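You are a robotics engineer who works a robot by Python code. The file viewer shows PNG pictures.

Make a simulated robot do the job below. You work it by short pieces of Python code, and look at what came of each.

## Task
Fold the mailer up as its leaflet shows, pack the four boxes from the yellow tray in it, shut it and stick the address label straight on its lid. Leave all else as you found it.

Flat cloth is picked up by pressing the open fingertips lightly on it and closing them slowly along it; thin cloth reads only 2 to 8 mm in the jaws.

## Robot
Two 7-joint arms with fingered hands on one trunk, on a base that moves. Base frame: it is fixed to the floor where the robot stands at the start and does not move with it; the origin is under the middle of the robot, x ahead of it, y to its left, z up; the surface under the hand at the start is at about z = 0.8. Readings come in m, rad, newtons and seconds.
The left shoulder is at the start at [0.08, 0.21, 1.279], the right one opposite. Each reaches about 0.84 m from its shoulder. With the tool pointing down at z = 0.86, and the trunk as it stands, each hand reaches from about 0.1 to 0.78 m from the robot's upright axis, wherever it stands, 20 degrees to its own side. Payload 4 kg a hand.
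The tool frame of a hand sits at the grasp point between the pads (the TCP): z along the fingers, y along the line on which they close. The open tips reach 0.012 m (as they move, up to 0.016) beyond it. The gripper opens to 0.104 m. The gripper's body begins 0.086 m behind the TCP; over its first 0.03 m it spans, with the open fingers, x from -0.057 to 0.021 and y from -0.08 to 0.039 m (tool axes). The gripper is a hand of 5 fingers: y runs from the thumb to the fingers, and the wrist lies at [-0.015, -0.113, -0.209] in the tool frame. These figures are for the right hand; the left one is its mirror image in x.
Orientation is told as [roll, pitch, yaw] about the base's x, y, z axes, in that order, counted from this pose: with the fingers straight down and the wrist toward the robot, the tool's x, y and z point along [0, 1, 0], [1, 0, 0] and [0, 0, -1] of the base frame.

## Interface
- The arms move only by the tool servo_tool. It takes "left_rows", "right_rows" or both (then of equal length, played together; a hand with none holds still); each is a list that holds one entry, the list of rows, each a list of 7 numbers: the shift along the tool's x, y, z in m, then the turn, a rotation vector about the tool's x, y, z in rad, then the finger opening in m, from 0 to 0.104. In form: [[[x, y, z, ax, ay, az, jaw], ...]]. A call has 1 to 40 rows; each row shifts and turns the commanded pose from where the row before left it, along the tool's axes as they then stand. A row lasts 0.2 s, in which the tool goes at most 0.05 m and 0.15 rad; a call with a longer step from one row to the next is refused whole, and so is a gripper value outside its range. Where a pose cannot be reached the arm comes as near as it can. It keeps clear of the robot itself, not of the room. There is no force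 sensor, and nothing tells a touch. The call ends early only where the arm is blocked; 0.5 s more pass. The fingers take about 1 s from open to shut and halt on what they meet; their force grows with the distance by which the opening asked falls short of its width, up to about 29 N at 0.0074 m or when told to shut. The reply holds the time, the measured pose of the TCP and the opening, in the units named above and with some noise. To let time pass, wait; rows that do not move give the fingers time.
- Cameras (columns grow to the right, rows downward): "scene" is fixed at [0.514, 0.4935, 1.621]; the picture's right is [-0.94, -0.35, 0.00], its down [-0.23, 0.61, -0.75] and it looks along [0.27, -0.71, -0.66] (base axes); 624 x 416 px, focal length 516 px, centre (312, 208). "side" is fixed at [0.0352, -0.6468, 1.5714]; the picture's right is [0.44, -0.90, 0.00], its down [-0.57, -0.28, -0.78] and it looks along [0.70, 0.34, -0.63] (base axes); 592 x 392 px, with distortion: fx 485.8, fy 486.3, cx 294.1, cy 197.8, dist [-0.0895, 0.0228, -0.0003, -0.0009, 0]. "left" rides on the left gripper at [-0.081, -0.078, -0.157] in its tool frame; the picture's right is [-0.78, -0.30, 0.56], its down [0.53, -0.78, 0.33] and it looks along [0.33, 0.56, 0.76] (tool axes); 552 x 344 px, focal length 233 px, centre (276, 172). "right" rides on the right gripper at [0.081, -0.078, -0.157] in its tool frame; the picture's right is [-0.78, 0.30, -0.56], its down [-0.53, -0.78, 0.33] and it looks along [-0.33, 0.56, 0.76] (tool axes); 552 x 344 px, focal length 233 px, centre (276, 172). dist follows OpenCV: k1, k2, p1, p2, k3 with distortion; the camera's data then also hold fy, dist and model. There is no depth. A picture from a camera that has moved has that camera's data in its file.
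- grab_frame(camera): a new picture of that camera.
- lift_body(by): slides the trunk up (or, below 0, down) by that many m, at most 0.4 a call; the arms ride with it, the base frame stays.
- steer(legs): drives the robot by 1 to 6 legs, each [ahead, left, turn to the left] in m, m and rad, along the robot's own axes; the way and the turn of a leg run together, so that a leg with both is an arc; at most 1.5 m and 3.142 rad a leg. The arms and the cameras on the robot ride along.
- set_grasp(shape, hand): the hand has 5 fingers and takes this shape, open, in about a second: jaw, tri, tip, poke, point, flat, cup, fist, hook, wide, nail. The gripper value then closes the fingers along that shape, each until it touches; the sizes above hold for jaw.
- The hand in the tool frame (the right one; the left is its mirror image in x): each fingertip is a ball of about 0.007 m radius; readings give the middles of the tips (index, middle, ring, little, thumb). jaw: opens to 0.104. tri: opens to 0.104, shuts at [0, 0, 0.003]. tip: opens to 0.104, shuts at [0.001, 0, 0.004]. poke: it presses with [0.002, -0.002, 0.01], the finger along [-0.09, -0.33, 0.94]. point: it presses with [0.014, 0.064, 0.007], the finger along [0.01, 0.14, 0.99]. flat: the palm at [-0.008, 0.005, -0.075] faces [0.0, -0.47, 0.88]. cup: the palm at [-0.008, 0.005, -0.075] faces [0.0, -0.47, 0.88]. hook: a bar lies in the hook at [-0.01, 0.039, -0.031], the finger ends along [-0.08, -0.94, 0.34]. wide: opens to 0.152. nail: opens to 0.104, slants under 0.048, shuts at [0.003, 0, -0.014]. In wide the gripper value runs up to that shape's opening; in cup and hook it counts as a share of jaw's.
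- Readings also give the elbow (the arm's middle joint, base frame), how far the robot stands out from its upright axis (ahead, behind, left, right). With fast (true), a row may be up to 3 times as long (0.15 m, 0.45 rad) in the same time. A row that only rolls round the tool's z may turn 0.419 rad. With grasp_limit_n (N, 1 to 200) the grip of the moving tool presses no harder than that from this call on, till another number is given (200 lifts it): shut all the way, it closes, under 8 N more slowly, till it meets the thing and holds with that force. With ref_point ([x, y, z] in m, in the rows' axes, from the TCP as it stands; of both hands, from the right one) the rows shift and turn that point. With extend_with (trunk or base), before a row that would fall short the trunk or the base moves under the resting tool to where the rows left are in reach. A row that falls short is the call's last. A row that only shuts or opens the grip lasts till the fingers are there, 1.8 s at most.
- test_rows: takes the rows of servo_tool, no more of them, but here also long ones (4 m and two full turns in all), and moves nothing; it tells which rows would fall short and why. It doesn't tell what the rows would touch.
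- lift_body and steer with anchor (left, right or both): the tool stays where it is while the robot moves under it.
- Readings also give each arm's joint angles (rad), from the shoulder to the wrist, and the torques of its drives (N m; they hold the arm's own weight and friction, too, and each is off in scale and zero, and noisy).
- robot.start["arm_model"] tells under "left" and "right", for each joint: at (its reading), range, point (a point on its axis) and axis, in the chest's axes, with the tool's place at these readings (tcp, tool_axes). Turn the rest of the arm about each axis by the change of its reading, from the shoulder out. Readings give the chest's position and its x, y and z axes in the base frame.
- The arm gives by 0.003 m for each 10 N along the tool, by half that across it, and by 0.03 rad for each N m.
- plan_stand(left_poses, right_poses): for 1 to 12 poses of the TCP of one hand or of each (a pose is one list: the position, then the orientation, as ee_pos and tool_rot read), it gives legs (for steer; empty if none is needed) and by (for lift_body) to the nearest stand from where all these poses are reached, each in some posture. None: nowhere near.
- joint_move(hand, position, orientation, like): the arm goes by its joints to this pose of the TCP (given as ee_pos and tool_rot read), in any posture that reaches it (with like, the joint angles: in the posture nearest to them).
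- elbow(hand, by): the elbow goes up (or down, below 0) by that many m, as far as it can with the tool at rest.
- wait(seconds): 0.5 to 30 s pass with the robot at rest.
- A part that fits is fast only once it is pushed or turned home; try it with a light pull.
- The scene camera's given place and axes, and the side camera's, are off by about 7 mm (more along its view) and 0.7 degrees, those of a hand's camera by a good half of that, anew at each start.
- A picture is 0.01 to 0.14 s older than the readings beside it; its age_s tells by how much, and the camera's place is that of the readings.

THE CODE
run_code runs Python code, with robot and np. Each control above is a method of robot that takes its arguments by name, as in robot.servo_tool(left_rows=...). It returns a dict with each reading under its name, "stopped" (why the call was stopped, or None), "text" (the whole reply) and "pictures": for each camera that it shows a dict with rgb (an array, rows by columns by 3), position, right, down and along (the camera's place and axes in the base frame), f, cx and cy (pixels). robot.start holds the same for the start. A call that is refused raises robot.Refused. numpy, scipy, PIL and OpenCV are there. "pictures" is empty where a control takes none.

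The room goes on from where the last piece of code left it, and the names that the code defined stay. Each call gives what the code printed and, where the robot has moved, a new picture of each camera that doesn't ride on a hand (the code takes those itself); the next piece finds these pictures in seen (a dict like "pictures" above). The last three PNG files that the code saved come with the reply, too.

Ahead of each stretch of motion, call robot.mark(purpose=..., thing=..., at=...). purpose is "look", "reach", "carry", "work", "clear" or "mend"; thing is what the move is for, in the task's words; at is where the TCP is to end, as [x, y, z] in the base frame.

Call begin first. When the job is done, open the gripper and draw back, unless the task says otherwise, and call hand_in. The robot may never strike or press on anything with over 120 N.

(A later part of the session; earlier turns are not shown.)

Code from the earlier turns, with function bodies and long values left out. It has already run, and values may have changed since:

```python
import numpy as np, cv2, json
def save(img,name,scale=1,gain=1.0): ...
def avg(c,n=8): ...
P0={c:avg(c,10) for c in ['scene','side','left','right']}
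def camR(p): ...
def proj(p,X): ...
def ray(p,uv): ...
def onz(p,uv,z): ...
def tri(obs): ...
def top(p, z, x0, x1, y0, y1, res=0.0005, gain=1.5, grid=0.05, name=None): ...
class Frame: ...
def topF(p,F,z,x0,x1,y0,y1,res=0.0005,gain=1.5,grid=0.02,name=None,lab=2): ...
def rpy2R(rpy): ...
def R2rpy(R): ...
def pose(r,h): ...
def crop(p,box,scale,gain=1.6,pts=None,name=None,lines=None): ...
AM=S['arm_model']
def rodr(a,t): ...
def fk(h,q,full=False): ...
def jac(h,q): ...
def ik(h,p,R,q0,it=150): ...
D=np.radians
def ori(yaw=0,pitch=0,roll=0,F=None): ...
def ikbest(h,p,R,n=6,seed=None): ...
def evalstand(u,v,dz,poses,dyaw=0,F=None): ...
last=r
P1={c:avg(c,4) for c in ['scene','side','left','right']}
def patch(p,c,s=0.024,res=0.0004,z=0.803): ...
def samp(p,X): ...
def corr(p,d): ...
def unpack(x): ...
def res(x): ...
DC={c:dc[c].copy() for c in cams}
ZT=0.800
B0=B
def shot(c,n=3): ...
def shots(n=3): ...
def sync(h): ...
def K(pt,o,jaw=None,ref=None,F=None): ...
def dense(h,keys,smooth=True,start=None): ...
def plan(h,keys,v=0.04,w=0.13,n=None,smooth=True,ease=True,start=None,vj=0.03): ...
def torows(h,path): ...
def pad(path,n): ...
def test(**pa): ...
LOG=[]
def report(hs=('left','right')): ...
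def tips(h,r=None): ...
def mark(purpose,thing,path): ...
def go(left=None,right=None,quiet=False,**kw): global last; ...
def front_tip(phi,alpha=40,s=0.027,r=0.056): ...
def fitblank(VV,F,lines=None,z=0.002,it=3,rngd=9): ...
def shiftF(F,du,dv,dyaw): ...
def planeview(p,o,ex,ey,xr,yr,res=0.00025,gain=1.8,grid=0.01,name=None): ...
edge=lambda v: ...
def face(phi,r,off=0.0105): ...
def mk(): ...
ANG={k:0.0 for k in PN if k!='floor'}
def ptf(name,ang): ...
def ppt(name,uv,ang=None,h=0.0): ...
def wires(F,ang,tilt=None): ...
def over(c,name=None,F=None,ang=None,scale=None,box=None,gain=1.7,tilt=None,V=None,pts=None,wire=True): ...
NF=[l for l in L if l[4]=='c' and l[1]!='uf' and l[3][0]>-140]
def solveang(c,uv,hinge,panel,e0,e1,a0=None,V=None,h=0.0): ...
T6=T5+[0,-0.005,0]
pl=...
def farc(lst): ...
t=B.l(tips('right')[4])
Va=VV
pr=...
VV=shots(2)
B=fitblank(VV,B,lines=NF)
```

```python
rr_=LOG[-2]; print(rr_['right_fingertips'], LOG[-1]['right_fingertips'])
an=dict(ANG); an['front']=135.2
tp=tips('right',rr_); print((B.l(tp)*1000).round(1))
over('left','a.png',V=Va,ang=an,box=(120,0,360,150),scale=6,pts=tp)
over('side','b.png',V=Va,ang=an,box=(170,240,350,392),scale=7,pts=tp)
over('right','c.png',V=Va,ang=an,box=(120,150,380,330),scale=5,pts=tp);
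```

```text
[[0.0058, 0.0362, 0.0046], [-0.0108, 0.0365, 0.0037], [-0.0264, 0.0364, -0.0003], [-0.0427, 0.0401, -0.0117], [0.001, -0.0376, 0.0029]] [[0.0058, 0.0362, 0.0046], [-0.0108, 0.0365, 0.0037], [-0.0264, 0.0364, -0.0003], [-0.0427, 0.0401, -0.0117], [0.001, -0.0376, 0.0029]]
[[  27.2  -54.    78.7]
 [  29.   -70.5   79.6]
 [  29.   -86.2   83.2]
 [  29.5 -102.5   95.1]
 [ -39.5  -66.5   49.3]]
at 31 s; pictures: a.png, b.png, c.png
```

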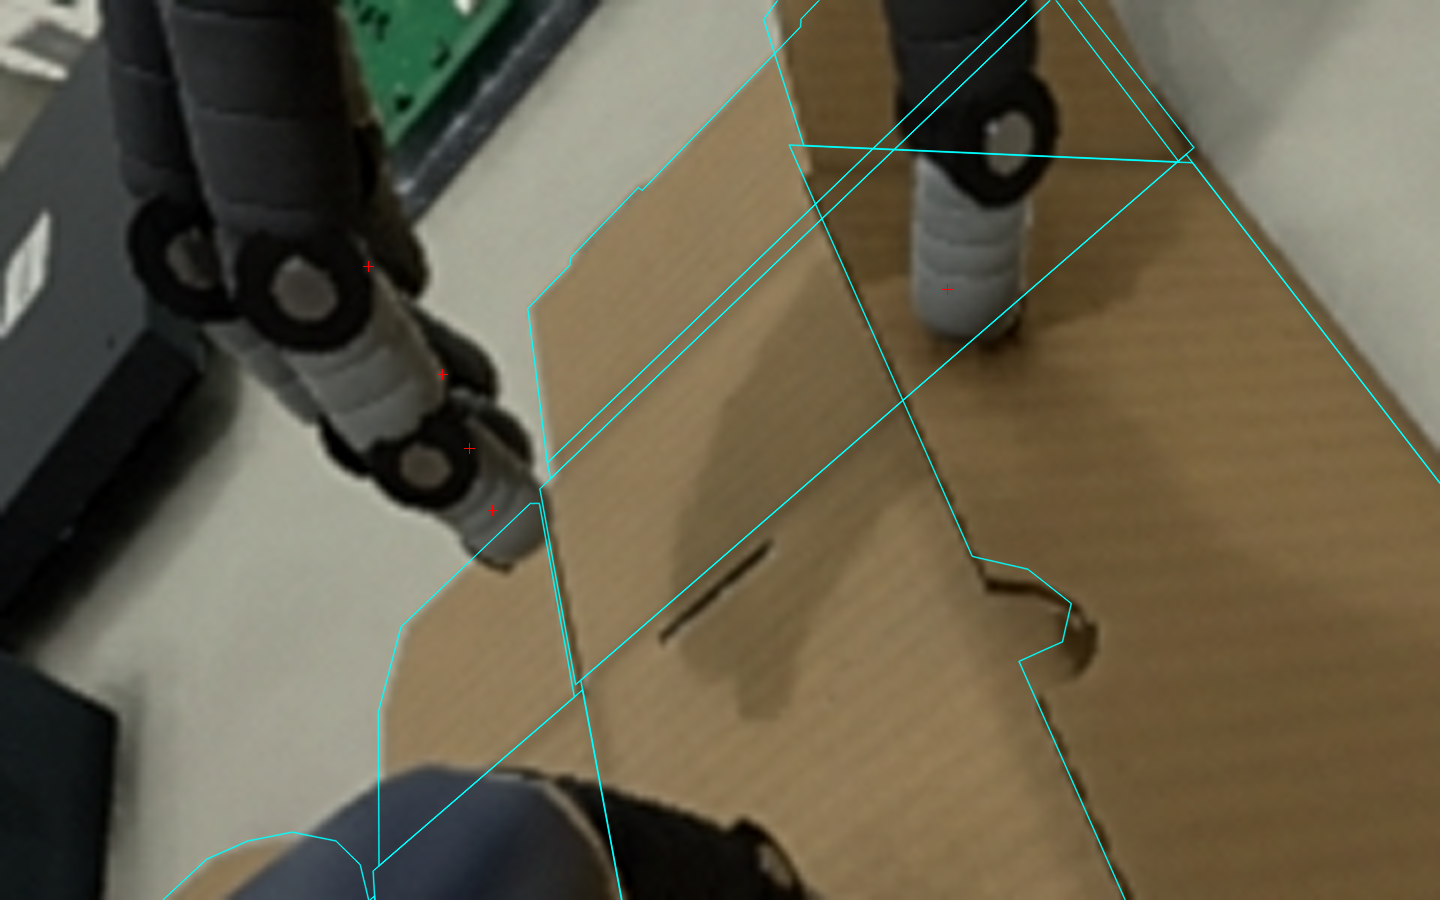

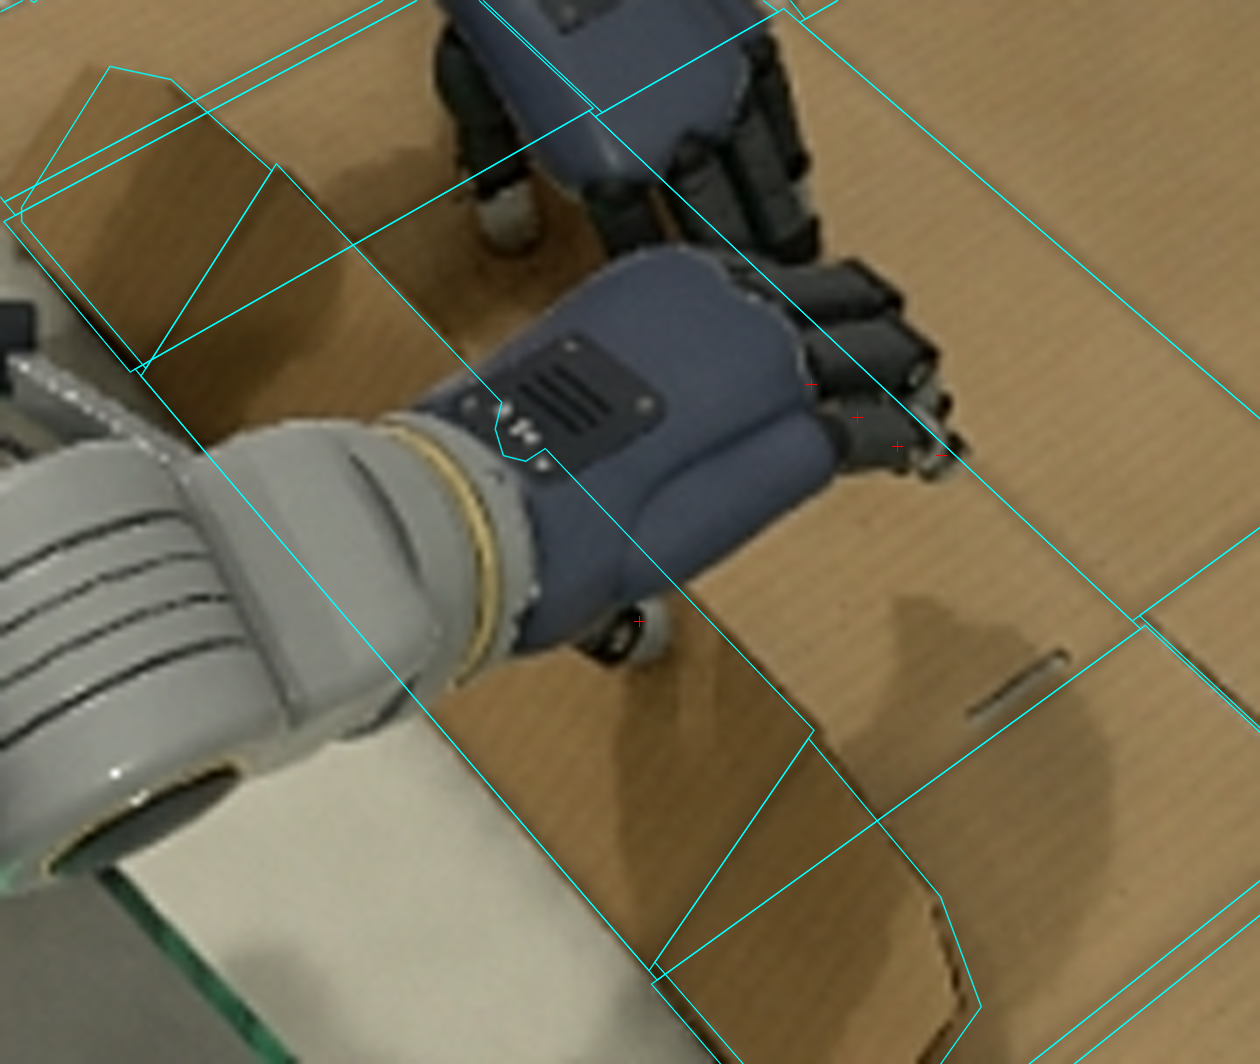

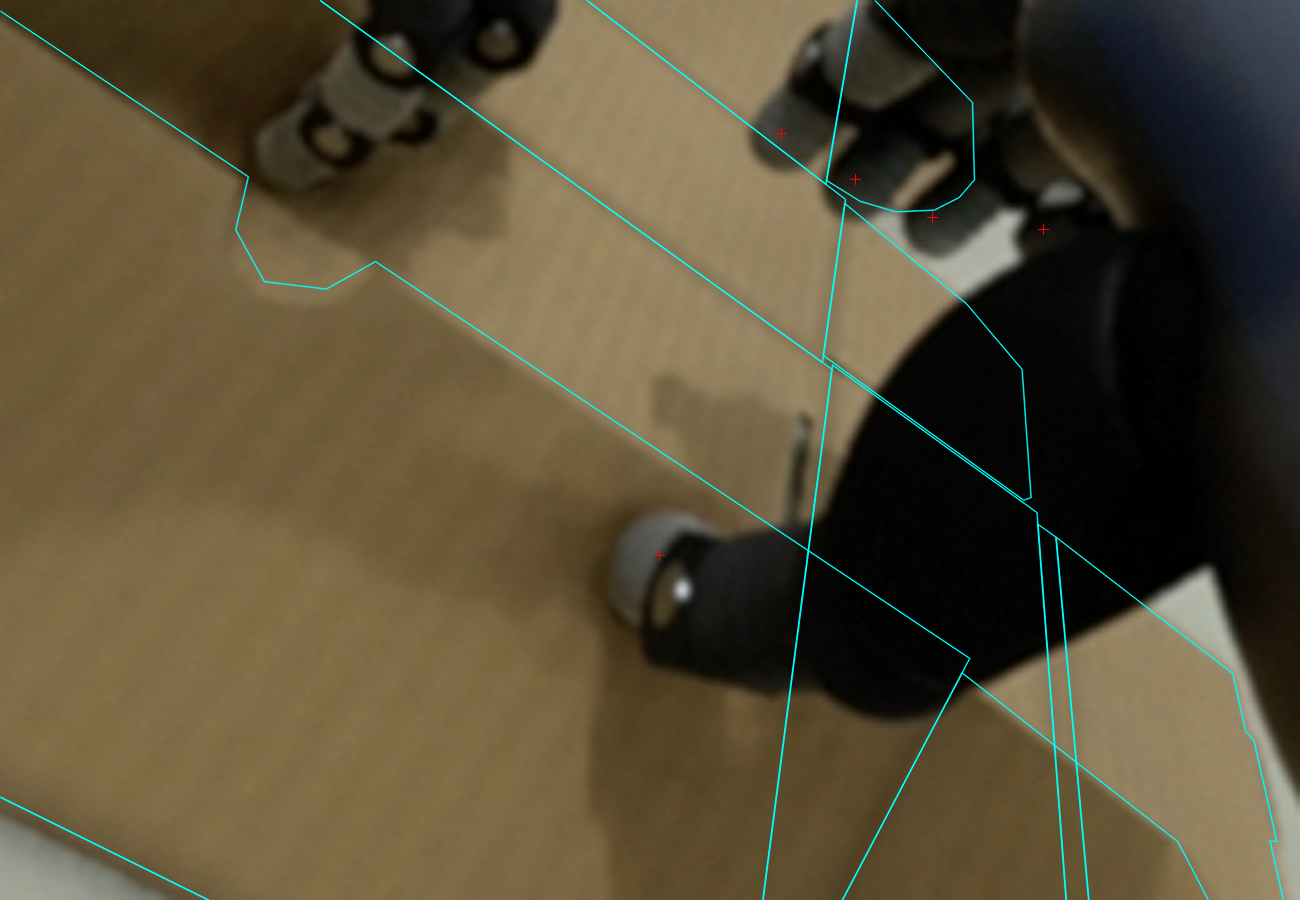

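```python
def chestF(dz=0):
    c=np.array(last['chest position']); yaw=np.arctan2(last['chest axes'][0][1],last['chest axes'][0][0])
    return Frame(c[0],c[1],yaw,c[2]+dz)
def evalpath(h,path,dz=0,q0=None,names=None,C=None):
    C=C or chestF(dz); q=q0
    for i,(p,R,j) in enumerate(path):
        if q is None: _,q,ep,er,Pj,marg=ikbest(h,C.l(p),C.R.T@R)
        else:
            q,ep,er,Pj=ik(h,C.l(p),C.R.T@R,q,it=80); marg=np.minimum(q-AM[h]['rng'][:,0],AM[h]['rng'][:,1]-q)
        print('%-5s err %.3f %.2f marg %.2f j%d'%(names[i] if names is not None else i,ep,er,marg.min(),marg.argmin()+1),q.round(2),'elb',Pj[3].round(2),'wr',Pj[5].round(2),'wr_h %.3f'%(C.w(Pj[5])[2]-ZT))
ff=np.array([0,0.88,0.47]); ff/=np.linalg.norm(ff); nn=np.array([0,-ff[2],ff[1]])
TF=np.array([0.011,0.106,-0.022])
def spat(phi,sig,psi,r,v,off,F):
    # left flat hand on the outer face of the back wall
    f_=D(phi); d=np.array([np.cos(f_),0,np.sin(f_)]); n=np.array([-np.sin(f_),0,np.cos(f_)])
    fd=-np.cos(D(psi))*np.array([0,1,0])-np.sin(D(psi))*d
    fw=np.cos(D(sig))*fd-np.sin(D(sig))*n; nw=np.cos(D(sig))*n+np.sin(D(sig))*fd
    R=np.column_stack([np.cross(fw,nw),fw,nw])@np.column_stack([np.cross(ff,nn),ff,nn]).T
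    tip=np.array([0.0813,v,0.0015])+r*d-off*n
    Rw=F.R@R; return (F.w(tip)-Rw@TF,Rw,None)
sp=[(0,27,0,0.06,0.20,-0.011),(20,24,0,0.06,0.11,0.009),(40,18,5,0.06,0.10,0.009),(60,8,10,0.058,0.095,0.009),(90,-5,10,0.056,0.09,0.009),(120,-12,5,0.056,0.09,0.009),(145,-18,0,0.056,0.09,0.009),(168,-22,0,0.056,0.09,0.009)]
for pull,dy,dz in [(0.10,4.3,0),(0.10,4.3,-0.08)]:
    Fn=shiftF(B,-pull,0,dy); print(pull,dy,dz,chestF().l(Fn.o).round(3))
    evalpath('left',[spat(*s,Fn) for s in sp],dz,names=[s[0] for s in sp])
    evalpath('right',[K((-0.081,-0.05,0.075),(0,-8,7),F=Fn),K((-0.035,-0.01,0.012),(75,0,-15),F=Fn)],dz)
```

```text
0.1 4.3 0 [ 0.375  0.004 -0.478]
0     err 0.000 0.00 marg 0.05 j6 [ 0.75  0.68 -0.08  0.32  1.31 -1.96  0.93] elb [ 0.2   0.33 -0.25] wr [ 0.4   0.5  -0.39] wr_h 0.085
20    err 0.000 0.00 marg 0.27 j6 [ 0.84  0.49 -0.68  0.61  1.84 -1.74  0.67] elb [ 0.15  0.31 -0.27] wr [ 0.4   0.41 -0.41] wr_h 0.067
40    err 0.000 0.00 marg 0.20 j6 [ 0.83  0.56 -0.85  0.54  1.95 -1.81  0.29] elb [ 0.17  0.33 -0.26] wr [ 0.42  0.41 -0.41] wr_h 0.068
60    err 0.000 0.00 marg 0.08 j6 [ 0.72  0.67 -0.92  0.4   1.96 -1.93 -0.11] elb [ 0.2   0.34 -0.24] wr [ 0.45  0.41 -0.4 ] wr_h 0.076
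90    err 0.000 0.00 marg 0.11 j6 [ 0.75  0.73 -1.19  0.5   1.98 -1.9  -0.58] elb [ 0.21  0.36 -0.23] wr [ 0.47  0.4  -0.38] wr_h 0.101
120   err 0.000 0.00 marg 0.30 j6 [ 0.98  0.72 -1.42  0.81  1.89 -1.71 -0.95] elb [ 0.17  0.38 -0.23] wr [ 0.45  0.38 -0.35] wr_h 0.130
145   err 0.000 0.00 marg 0.47 j6 [ 1.15  0.69 -1.53  1.08  1.7  -1.54 -1.21] elb [ 0.14  0.39 -0.23] wr [ 0.42  0.36 -0.32] wr_h 0.158
168   err 0.000 0.00 marg 0.41 j1 [ 1.46  0.67 -1.79  1.4   1.49 -1.25 -1.33] elb [ 0.08  0.4  -0.23] wr [ 0.37  0.34 -0.3 ] wr_h 0.180
0     err 0.000 0.00 marg 0.41 j4 [-0.11 -0.59 -0.29  2.15 -0.15 -0.79  0.16] elb [-0.1  -0.23 -0.24] wr [ 0.18 -0.13 -0.21] wr_h 0.263
1     err 0.000 0.00 marg 0.81 j4 [-0.69 -0.15  0.29  1.76  0.57 -1.15 -1.32] elb [ 0.03 -0.24 -0.29] wr [ 0.3  -0.13 -0.26] wr_h 0.218
0.1 4.3 -0.08 [ 0.375  0.004 -0.478]
0     err 0.000 0.00 marg 0.17 j6 [ 1.1   0.63 -0.82  0.81  1.92 -1.84  1.28] elb [ 0.14  0.37 -0.25] wr [ 0.4   0.5  -0.31] wr_h 0.085
20    err 0.000 0.00 marg 0.34 j6 [ 1.11  0.46 -0.94  1.02  1.94 -1.67  0.97] elb [ 0.12  0.33 -0.27] wr [ 0.4   0.41 -0.33] wr_h 0.067
40    err 0.000 0.00 marg 0.27 j6 [ 1.09  0.54 -1.06  0.97  2.04 -1.74  0.6 ] elb [ 0.13  0.35 -0.26] wr [ 0.42  0.41 -0.33] wr_h 0.068
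60    err 0.000 0.00 marg 0.17 j6 [ 1.    0.67 -1.18  0.87  2.13 -1.84  0.21] elb [ 0.16  0.37 -0.24] wr [ 0.45  0.41 -0.32] wr_h 0.076
90    err 0.000 0.00 marg 0.16 j6 [ 0.99  0.79 -1.37  0.9   2.13 -1.84 -0.3 ] elb [ 0.18  0.4  -0.21] wr [ 0.47  0.4  -0.3 ] wr_h 0.101
120   err 0.000 0.00 marg 0.31 j6 [ 1.12  0.83 -1.52  1.12  2.01 -1.7  -0.72] elb [ 0.16  0.42 -0.2 ] wr [ 0.45  0.38 -0.27] wr_h 0.130
145   err 0.000 0.00 marg 0.47 j6 [ 1.23  0.85 -1.61  1.33  1.84 -1.54 -1.01] elb [ 0.13  0.43 -0.2 ] wr [ 0.42  0.36 -0.24] wr_h 0.158
168   err 0.000 0.00 marg 0.41 j1 [ 1.46  0.86 -1.79  1.63  1.61 -1.26 -1.13] elb [ 0.08  0.44 -0.19] wr [ 0.37  0.34 -0.22] wr_h 0.180
0     err 0.000 0.00 marg 0.18 j4 [ 0.19 -0.57 -0.57  2.38 -0.18 -1.09  0.01] elb [-0.1  -0.19 -0.24] wr [ 0.18 -0.13 -0.13] wr_h 0.263
1     err 0.000 0.00 marg 0.58 j6 [-0.17 -0.07 -0.18  1.97  0.5  -1.43 -1.23] elb [ 0.04 -0.22 -0.3 ] wr [ 0.3  -0.13 -0.18] wr_h 0.218
at 31 s; pictures: none, as the robot has not moved
```

```python
pS=corr(P1['scene'],DC['scene']); pD=corr(P0['side'],DC['side'])
land={'ptray_FL':onz(pS,np.array([250+1247/4,90+405/4]),0.803),'ptray_BL':onz(pS,np.array([250+835/4,90+241/4]),0.803),'laptop':onz(pS,np.array([250+810/4,90+197/4]),0.803),
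'disp':onz(pS,np.array([250+524/4,90+304/4]),0.80),'leaflet':onz(pD,np.array([110+632/4,120+312/4]),0.80),'ytray_BR':onz(pD,np.array([579,475])/2.7,0.812),'ytray_FR':onz(pD,np.array([282,657])/2.7,0.812),'edge0':B0.w([-0.148,0,0]),'edge1':B0.w([-0.1025,-0.2,0])}
sp=[(0,30,4,0.055,0.20,-0.011),(0,30,4,0.055,0.11,-0.011),(20,28,5,0.055,0.105,0.009),(40,22,8,0.055,0.10,0.009),(60,12,12,0.055,0.095,0.009),(90,0,12,0.055,0.09,0.009),(120,-10,6,0.055,0.09,0.009),(145,-16,0,0.055,0.09,0.009),(168,-20,0,0.055,0.09,0.009)]
for pull,dv_,dy,dz in [(0.085,-0.06,4.3,0),(0.085,-0.06,4.3,-0.05)]:
    Fn=shiftF(B,-pull,dv_,dy); print(pull,dy,dz,chestF().l(Fn.o).round(3)); print({k:(Fn.l(v)[:2]*1000).round() for k,v in land.items()})
    evalpath('left',[spat(*s,Fn) for s in sp],dz,names=[s[0] for s in sp])
    evalpath('right',[K((-0.081,-0.05,0.075),(0,-8,7),F=Fn),K((-0.055,-0.01,0.012),(80,0,-22),F=Fn)],dz)
print((Fn.R.T@ori(80,0,-22,F=Fn)).round(2),(ori(0,0,7)).round(2))
```

```text
0.085 4.3 0 [ 0.399 -0.053 -0.478]
{'ptray_FL': array([ -41., -356.]), 'ptray_BL': array([ 244., -351.]), 'laptop': array([ 284., -388.]), 'disp': array([ 368., -154.]), 'leaflet': array([335., 302.]), 'ytray_BR': array([286., 457.]), 'ytray_FR': array([-44., 426.]), 'edge0': array([-79.,  88.]), 'edge1': array([ -78., -117.])}
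0     err 0.000 0.00 marg 0.16 j6 [ 0.64  0.61 -0.22  0.48  1.45 -1.85  1.04] elb [ 0.2   0.31 -0.26] wr [ 0.44  0.44 -0.38] wr_h 0.100
0     err 0.000 0.00 marg 0.40 j6 [ 0.59  0.54 -0.55  0.64  1.75 -1.6   1.12] elb [ 0.19  0.3  -0.27] wr [ 0.46  0.36 -0.38] wr_h 0.100
20    err 0.000 0.00 marg 0.43 j6 [ 0.69  0.47 -0.68  0.73  1.8  -1.57  0.78] elb [ 0.16  0.3  -0.27] wr [ 0.44  0.35 -0.39] wr_h 0.092
40    err 0.000 0.00 marg 0.38 j6 [ 0.74  0.48 -0.8   0.74  1.86 -1.63  0.42] elb [ 0.16  0.31 -0.27] wr [ 0.44  0.35 -0.39] wr_h 0.090
60    err 0.000 0.00 marg 0.28 j6 [ 0.69  0.58 -0.9   0.63  1.92 -1.72  0.04] elb [ 0.19  0.32 -0.26] wr [ 0.46  0.35 -0.39] wr_h 0.092
90    err 0.000 0.00 marg 0.30 j6 [ 0.75  0.63 -1.12  0.71  1.92 -1.71 -0.41] elb [ 0.19  0.34 -0.25] wr [ 0.47  0.34 -0.37] wr_h 0.111
120   err 0.000 0.00 marg 0.39 j6 [ 0.84  0.64 -1.28  0.85  1.83 -1.61 -0.86] elb [ 0.18  0.36 -0.24] wr [ 0.46  0.33 -0.35] wr_h 0.129
145   err 0.000 0.00 marg 0.53 j6 [ 0.97  0.61 -1.39  1.05  1.64 -1.48 -1.15] elb [ 0.16  0.36 -0.25] wr [ 0.44  0.31 -0.33] wr_h 0.150
168   err 0.000 0.00 marg 0.58 j1 [ 1.29  0.44 -1.52  1.36  1.27 -1.33 -1.29] elb [ 0.09  0.34 -0.27] wr [ 0.39  0.29 -0.31] wr_h 0.172
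0     err 0.000 0.00 marg 0.41 j4 [ 0.44 -0.6  -0.32  2.15  0.3  -0.92 -0.53] elb [-0.09 -0.14 -0.24] wr [ 0.2  -0.19 -0.21] wr_h 0.263
1     err 0.000 0.00 marg 0.76 j4 [-0.32 -0.24  0.19  1.8   0.7  -1.22 -1.74] elb [-0.01 -0.23 -0.29] wr [ 0.29 -0.19 -0.27] wr_h 0.212
0.085 4.3 -0.05 [ 0.399 -0.053 -0.478]
{'ptray_FL': array([ -41., -356.]), 'ptray_BL': array([ 244., -351.]), 'laptop': array([ 284., -388.]), 'disp': array([ 368., -154.]), 'leaflet': array([335., 302.]), 'ytray_BR': array([286., 457.]), 'ytray_FR': array([-44., 426.]), 'edge0': array([-79.,  88.]), 'edge1': array([ -78., -117.])}
0     err 0.000 0.00 marg 0.22 j6 [ 0.84  0.58 -0.61  0.77  1.74 -1.79  1.25] elb [ 0.17  0.33 -0.26] wr [ 0.44  0.44 -0.33] wr_h 0.100
0     err 0.000 0.00 marg 0.45 j6 [ 0.75  0.52 -0.76  0.89  1.85 -1.55  1.3 ] elb [ 0.17  0.32 -0.27] wr [ 0.46  0.36 -0.33] wr_h 0.100
20    err 0.000 0.00 marg 0.47 j6 [ 0.84  0.45 -0.84  0.97  1.84 -1.54  0.96] elb [ 0.15  0.31 -0.28] wr [ 0.44  0.35 -0.34] wr_h 0.092
40    err 0.000 0.00 marg 0.41 j6 [ 0.89  0.47 -0.94  0.98  1.9  -1.59  0.6 ] elb [ 0.14  0.32 -0.27] wr [ 0.44  0.35 -0.34] wr_h 0.090
60    err 0.000 0.00 marg 0.32 j6 [ 0.85  0.57 -1.04  0.89  1.98 -1.68  0.23] elb [ 0.17  0.34 -0.26] wr [ 0.46  0.35 -0.34] wr_h 0.092
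90    err 0.000 0.00 marg 0.33 j6 [ 0.89  0.65 -1.23  0.94  1.98 -1.68 -0.25] elb [ 0.17  0.36 -0.24] wr [ 0.47  0.34 -0.32] wr_h 0.111
120   err 0.000 0.00 marg 0.40 j6 [ 0.95  0.7  -1.37  1.05  1.89 -1.61 -0.7 ] elb [ 0.17  0.38 -0.23] wr [ 0.46  0.33 -0.3 ] wr_h 0.129
145   err 0.000 0.00 marg 0.53 j6 [ 1.05  0.69 -1.47  1.22  1.71 -1.48 -1.  ] elb [ 0.15  0.39 -0.23] wr [ 0.44  0.31 -0.28] wr_h 0.150
168   err 0.000 0.00 marg 0.56 j1 [ 1.31  0.6  -1.64  1.51  1.4  -1.29 -1.13] elb [ 0.1   0.38 -0.25] wr [ 0.39  0.29 -0.26] wr_h 0.172
0     err 0.000 0.00 marg 0.26 j4 [ 0.42 -0.55 -0.36  2.3   0.21 -1.09 -0.4 ] elb [-0.08 -0.14 -0.25] wr [ 0.2  -0.19 -0.16] wr_h 0.263
1     err 0.000 0.00 marg 0.62 j4 [-0.25 -0.2   0.14  1.95  0.67 -1.37 -1.64] elb [-0.   -0.23 -0.29] wr [ 0.29 -0.19 -0.22] wr_h 0.212
[[-0.91  0.17  0.37]
 [ 0.16  0.98 -0.07]
 [-0.37  0.   -0.93]] [[ 0.    1.    0.  ]
 [ 0.99  0.    0.12]
 [ 0.12  0.   -0.99]]
at 31 s; pictures: none, as the robot has not moved
```

```python
pr=plan('right',farc([(75,.066,-0.072,25,-42),(95,.066,-0.066,20,-38),(115,.066,-0.063,15,-33),(135,.065,-0.063,11,-28),(155,.063,-0.063,8,-23),(172,.061,-0.063,6,-20)]),v=0.02)
print(B.l(pr[-1][0]+pr[-1][1]@T6))
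test(right=pr)
mark('work','mailer front wall',pr)
go(right=pr)
VV=shots(2); B=fitblank(VV,B,lines=NF)
ANG['front']=163
over('side','a.png'); over('left','b.png'); over('scene','c.png');
```

```text
[-0.02242455 -0.063       0.02038251]
right 9 every row is in reach
t 33.6 chest z 1.2785
left tcp [27.2 54.9 14. ] ypr [-88.   -0.2   0.9] err [-2.6  2.  10. ] [-0.2 -0.9 -0. ] gap 0.068 q [-0.3   0.46  0.42  1.14  0.46 -1.49 -1.49] tau [0.02, 2.0, -0.79, 2.06, -0.89, -1.01, 0.1]
right tcp [  1.9 -58.   58.3] ypr [  5.8 -18.6  -0.4] err [-10.5   1.3  22. ] [-0.5  1.3 -0.4] gap 0.0592 q [ 0.98 -0.11 -1.32  1.66 -0.23 -0.67  0.14] tau [2.35, 1.2, 3.28, -8.66, -0.97, -1.79, -0.41]
n 68 med 0.26 pose in B0 [25.   2.6  0. ] 8.66
at 34 s; pictures: scene, side, a.png, b.png, c.png
```

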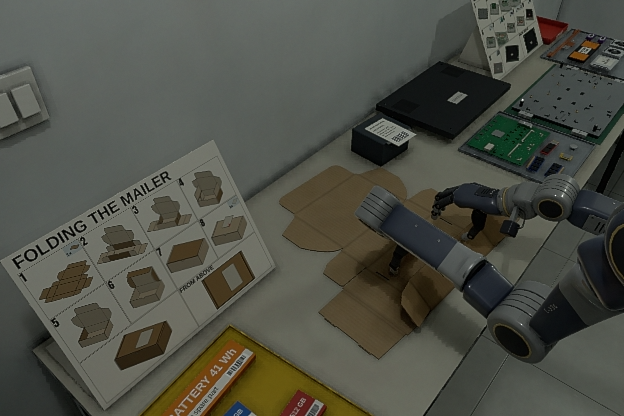

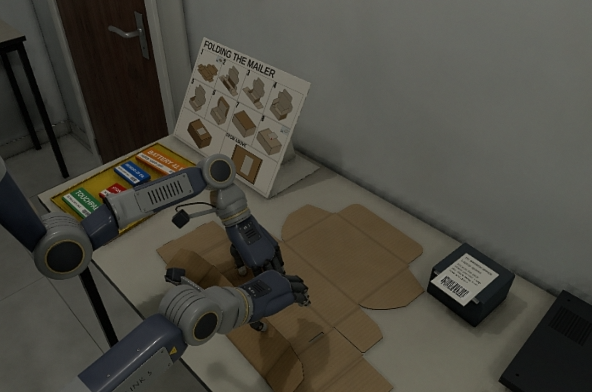

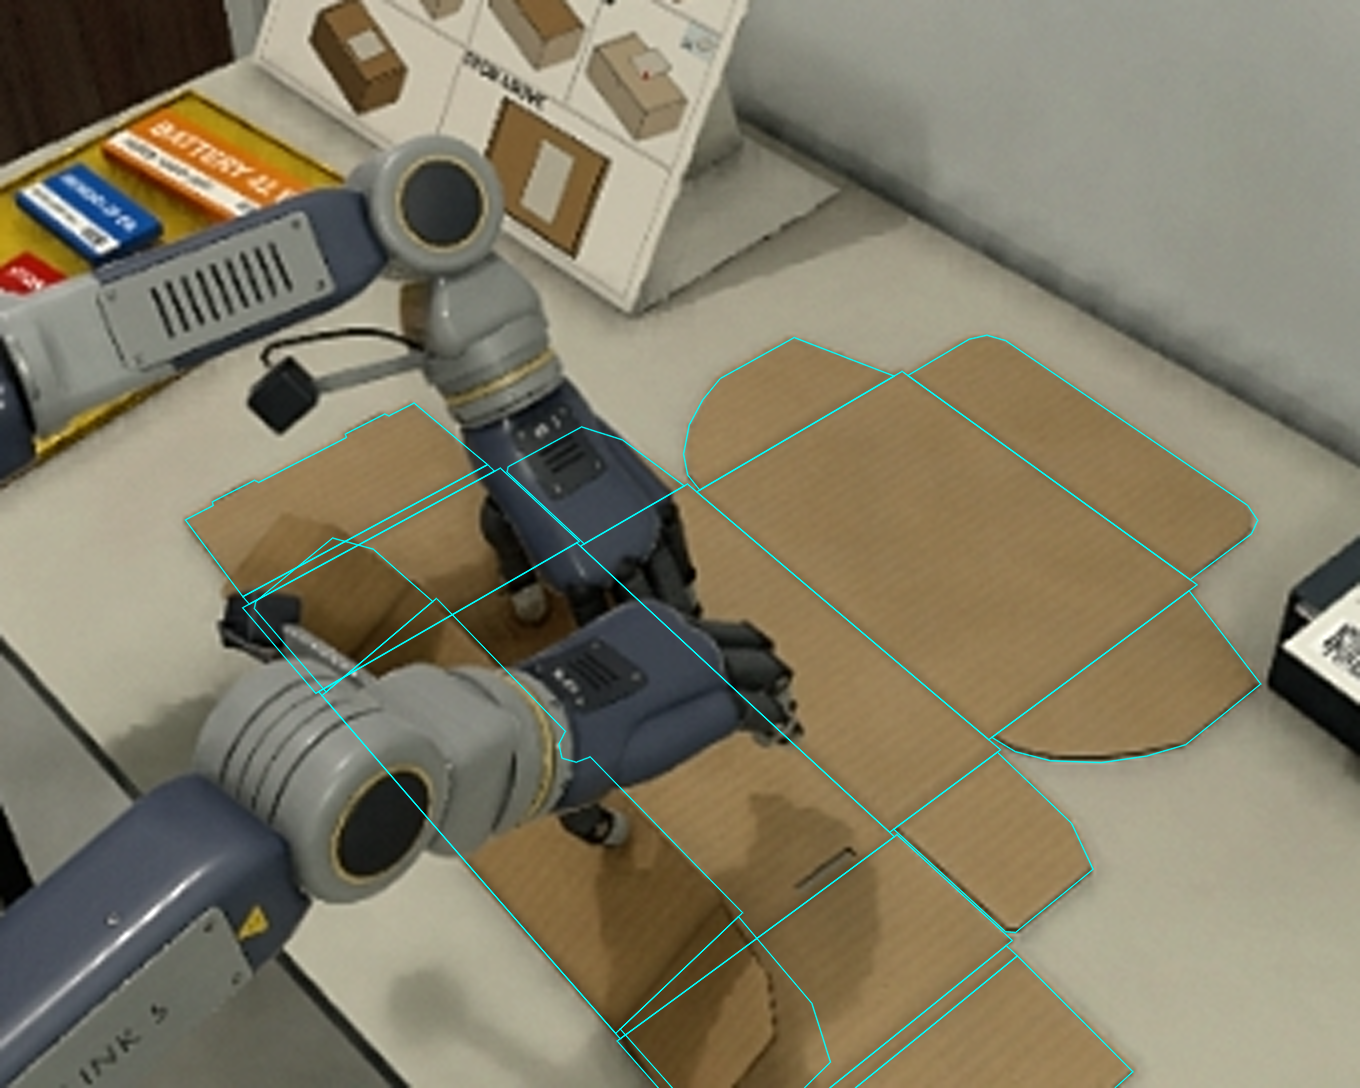

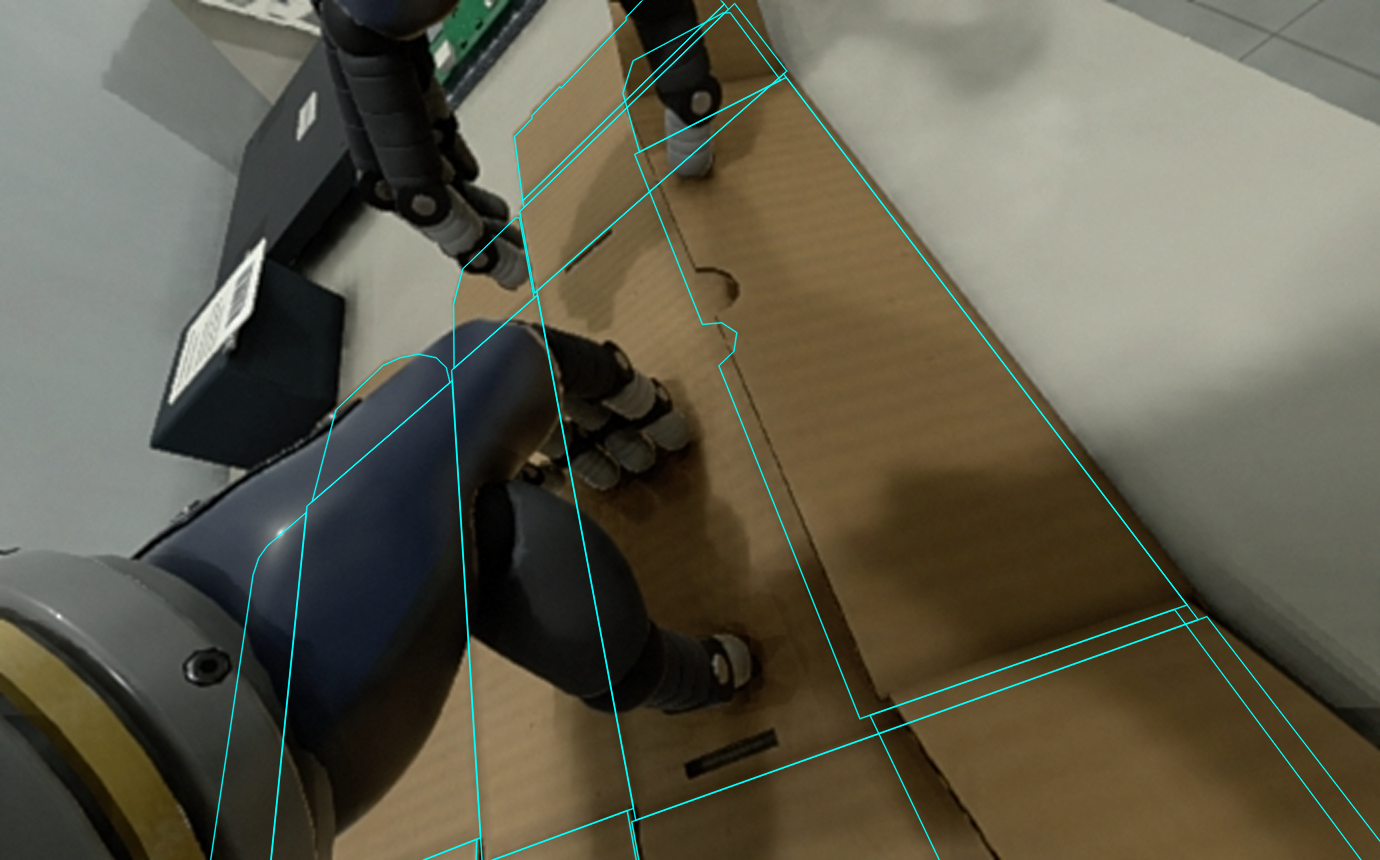

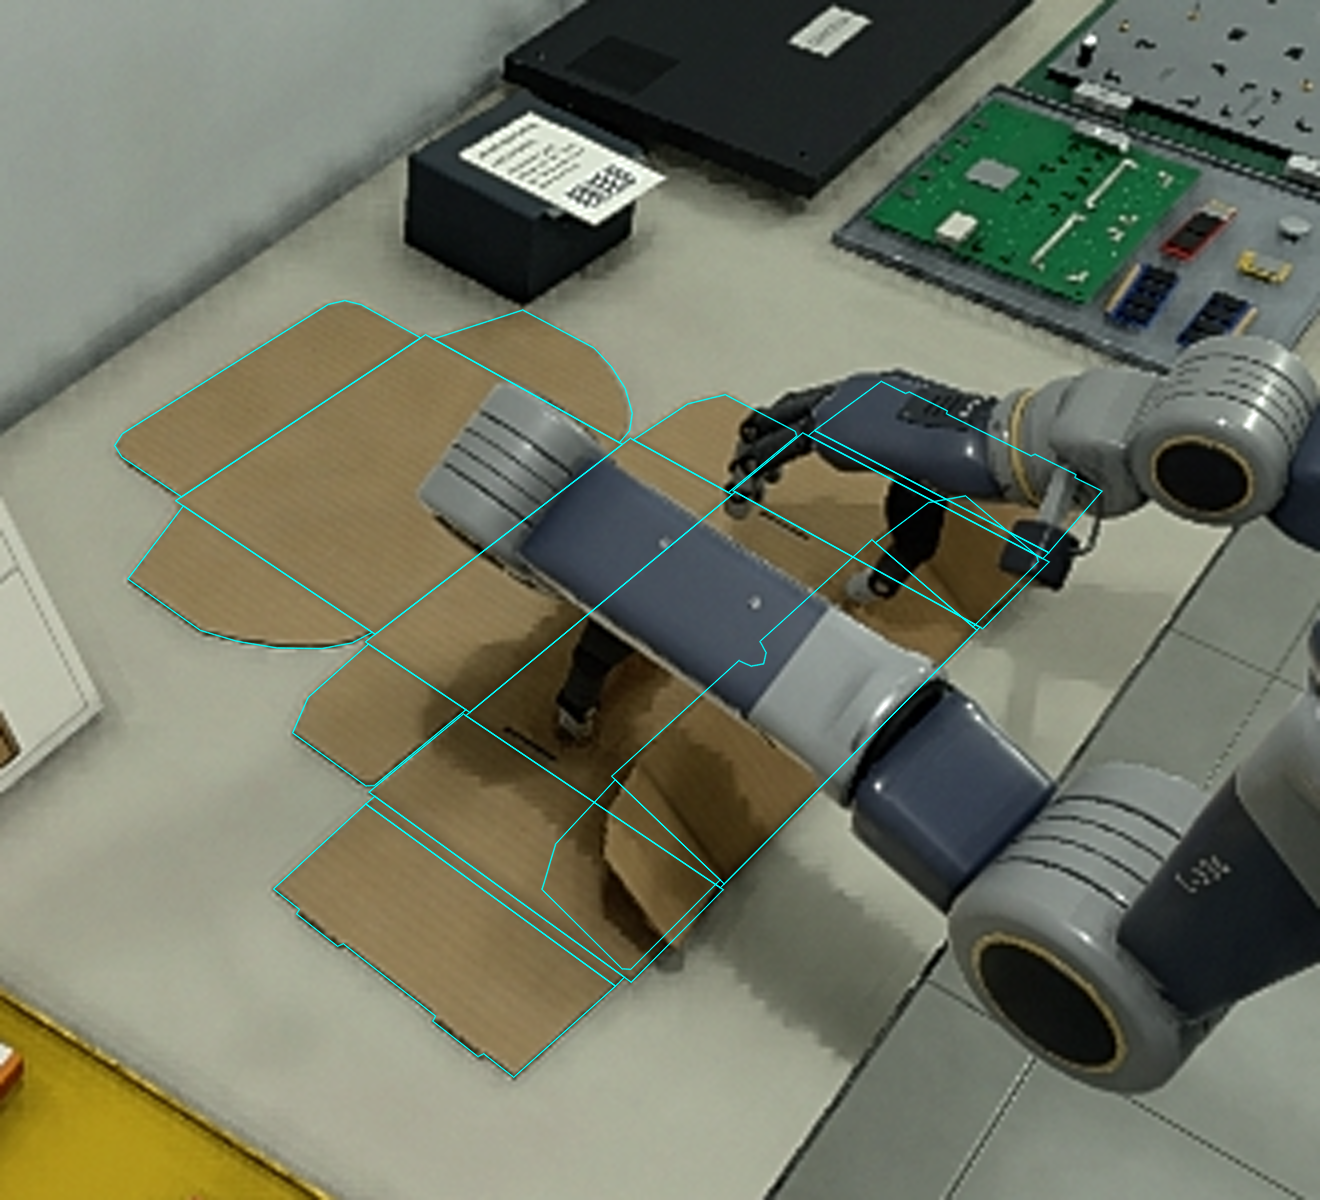

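```python
print('max',solveang('left',np.array([800,510])/2.5,'front','front',(-156.5,20),(-156.5,100),a0=150), solveang('left',np.array([696,268])/2.5,'front','front',(-156.5,-10),(-156.5,-10),a0=150), solveang('left',np.array([890,700])/2.5,'front','front',(-156.5,122.4),(-156.5,122.4),a0=150), solveang('side',(110+727/4,120+903/4),'front','front',(-156.5,-122.4),(-156.5,-122.4),a0=150))
Vb=VV
pr=plan('right',farc([(150,.064,-0.063,8,-22),(130,.065,-0.063,8,-24),(105,.066,-0.06,7,-24),(85,.066,-0.057,6,-22),(68,.066,-0.055,5,-20)]),v=0.022)
mark('clear','mailer front wall',pr)
go(right=pr)
VV=shots(2); B=fitblank(VV,B,lines=NF)
ANG['front']=80
over('side','a.png'); over('left','b.png'); over('scene','c.png');
```

```text
max (138.7, array([0.])) (142.6, array([-2.1, -0.1])) (136.1, array([-1.1, -2. ])) (148.7, array([ 0.4, -0.8]))
t 35.8 chest z 1.2788
left tcp [29.6 53.8 14.4] ypr [-88.5  -0.2   0.5] err [ 0.7  0.9 10.4] [-0.2 -0.5 -0.2] gap 0.0679 q [-0.3   0.46  0.42  1.15  0.46 -1.5  -1.48] tau [0.05, 1.49, -0.4, 2.2, -1.03, 0.18, -0.16]
right tcp [-81.1 -50.3  74.8] ypr [  5.  -20.2  -0.2] err [0.3 1.7 0.8] [-0.2 -0.2 -0.1] gap 0.0595 q [ 0.52 -0.51 -0.74  1.92 -0.21 -0.54 -0.16] tau [-0.15, -0.91, -1.8, 6.36, 0.0, 1.06, 0.03]
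n 76 med 0.25 pose in B0 [26.7  2.6  0. ] 9.24
at 36 s; pictures: scene, side, a.png, b.png, c.png
```

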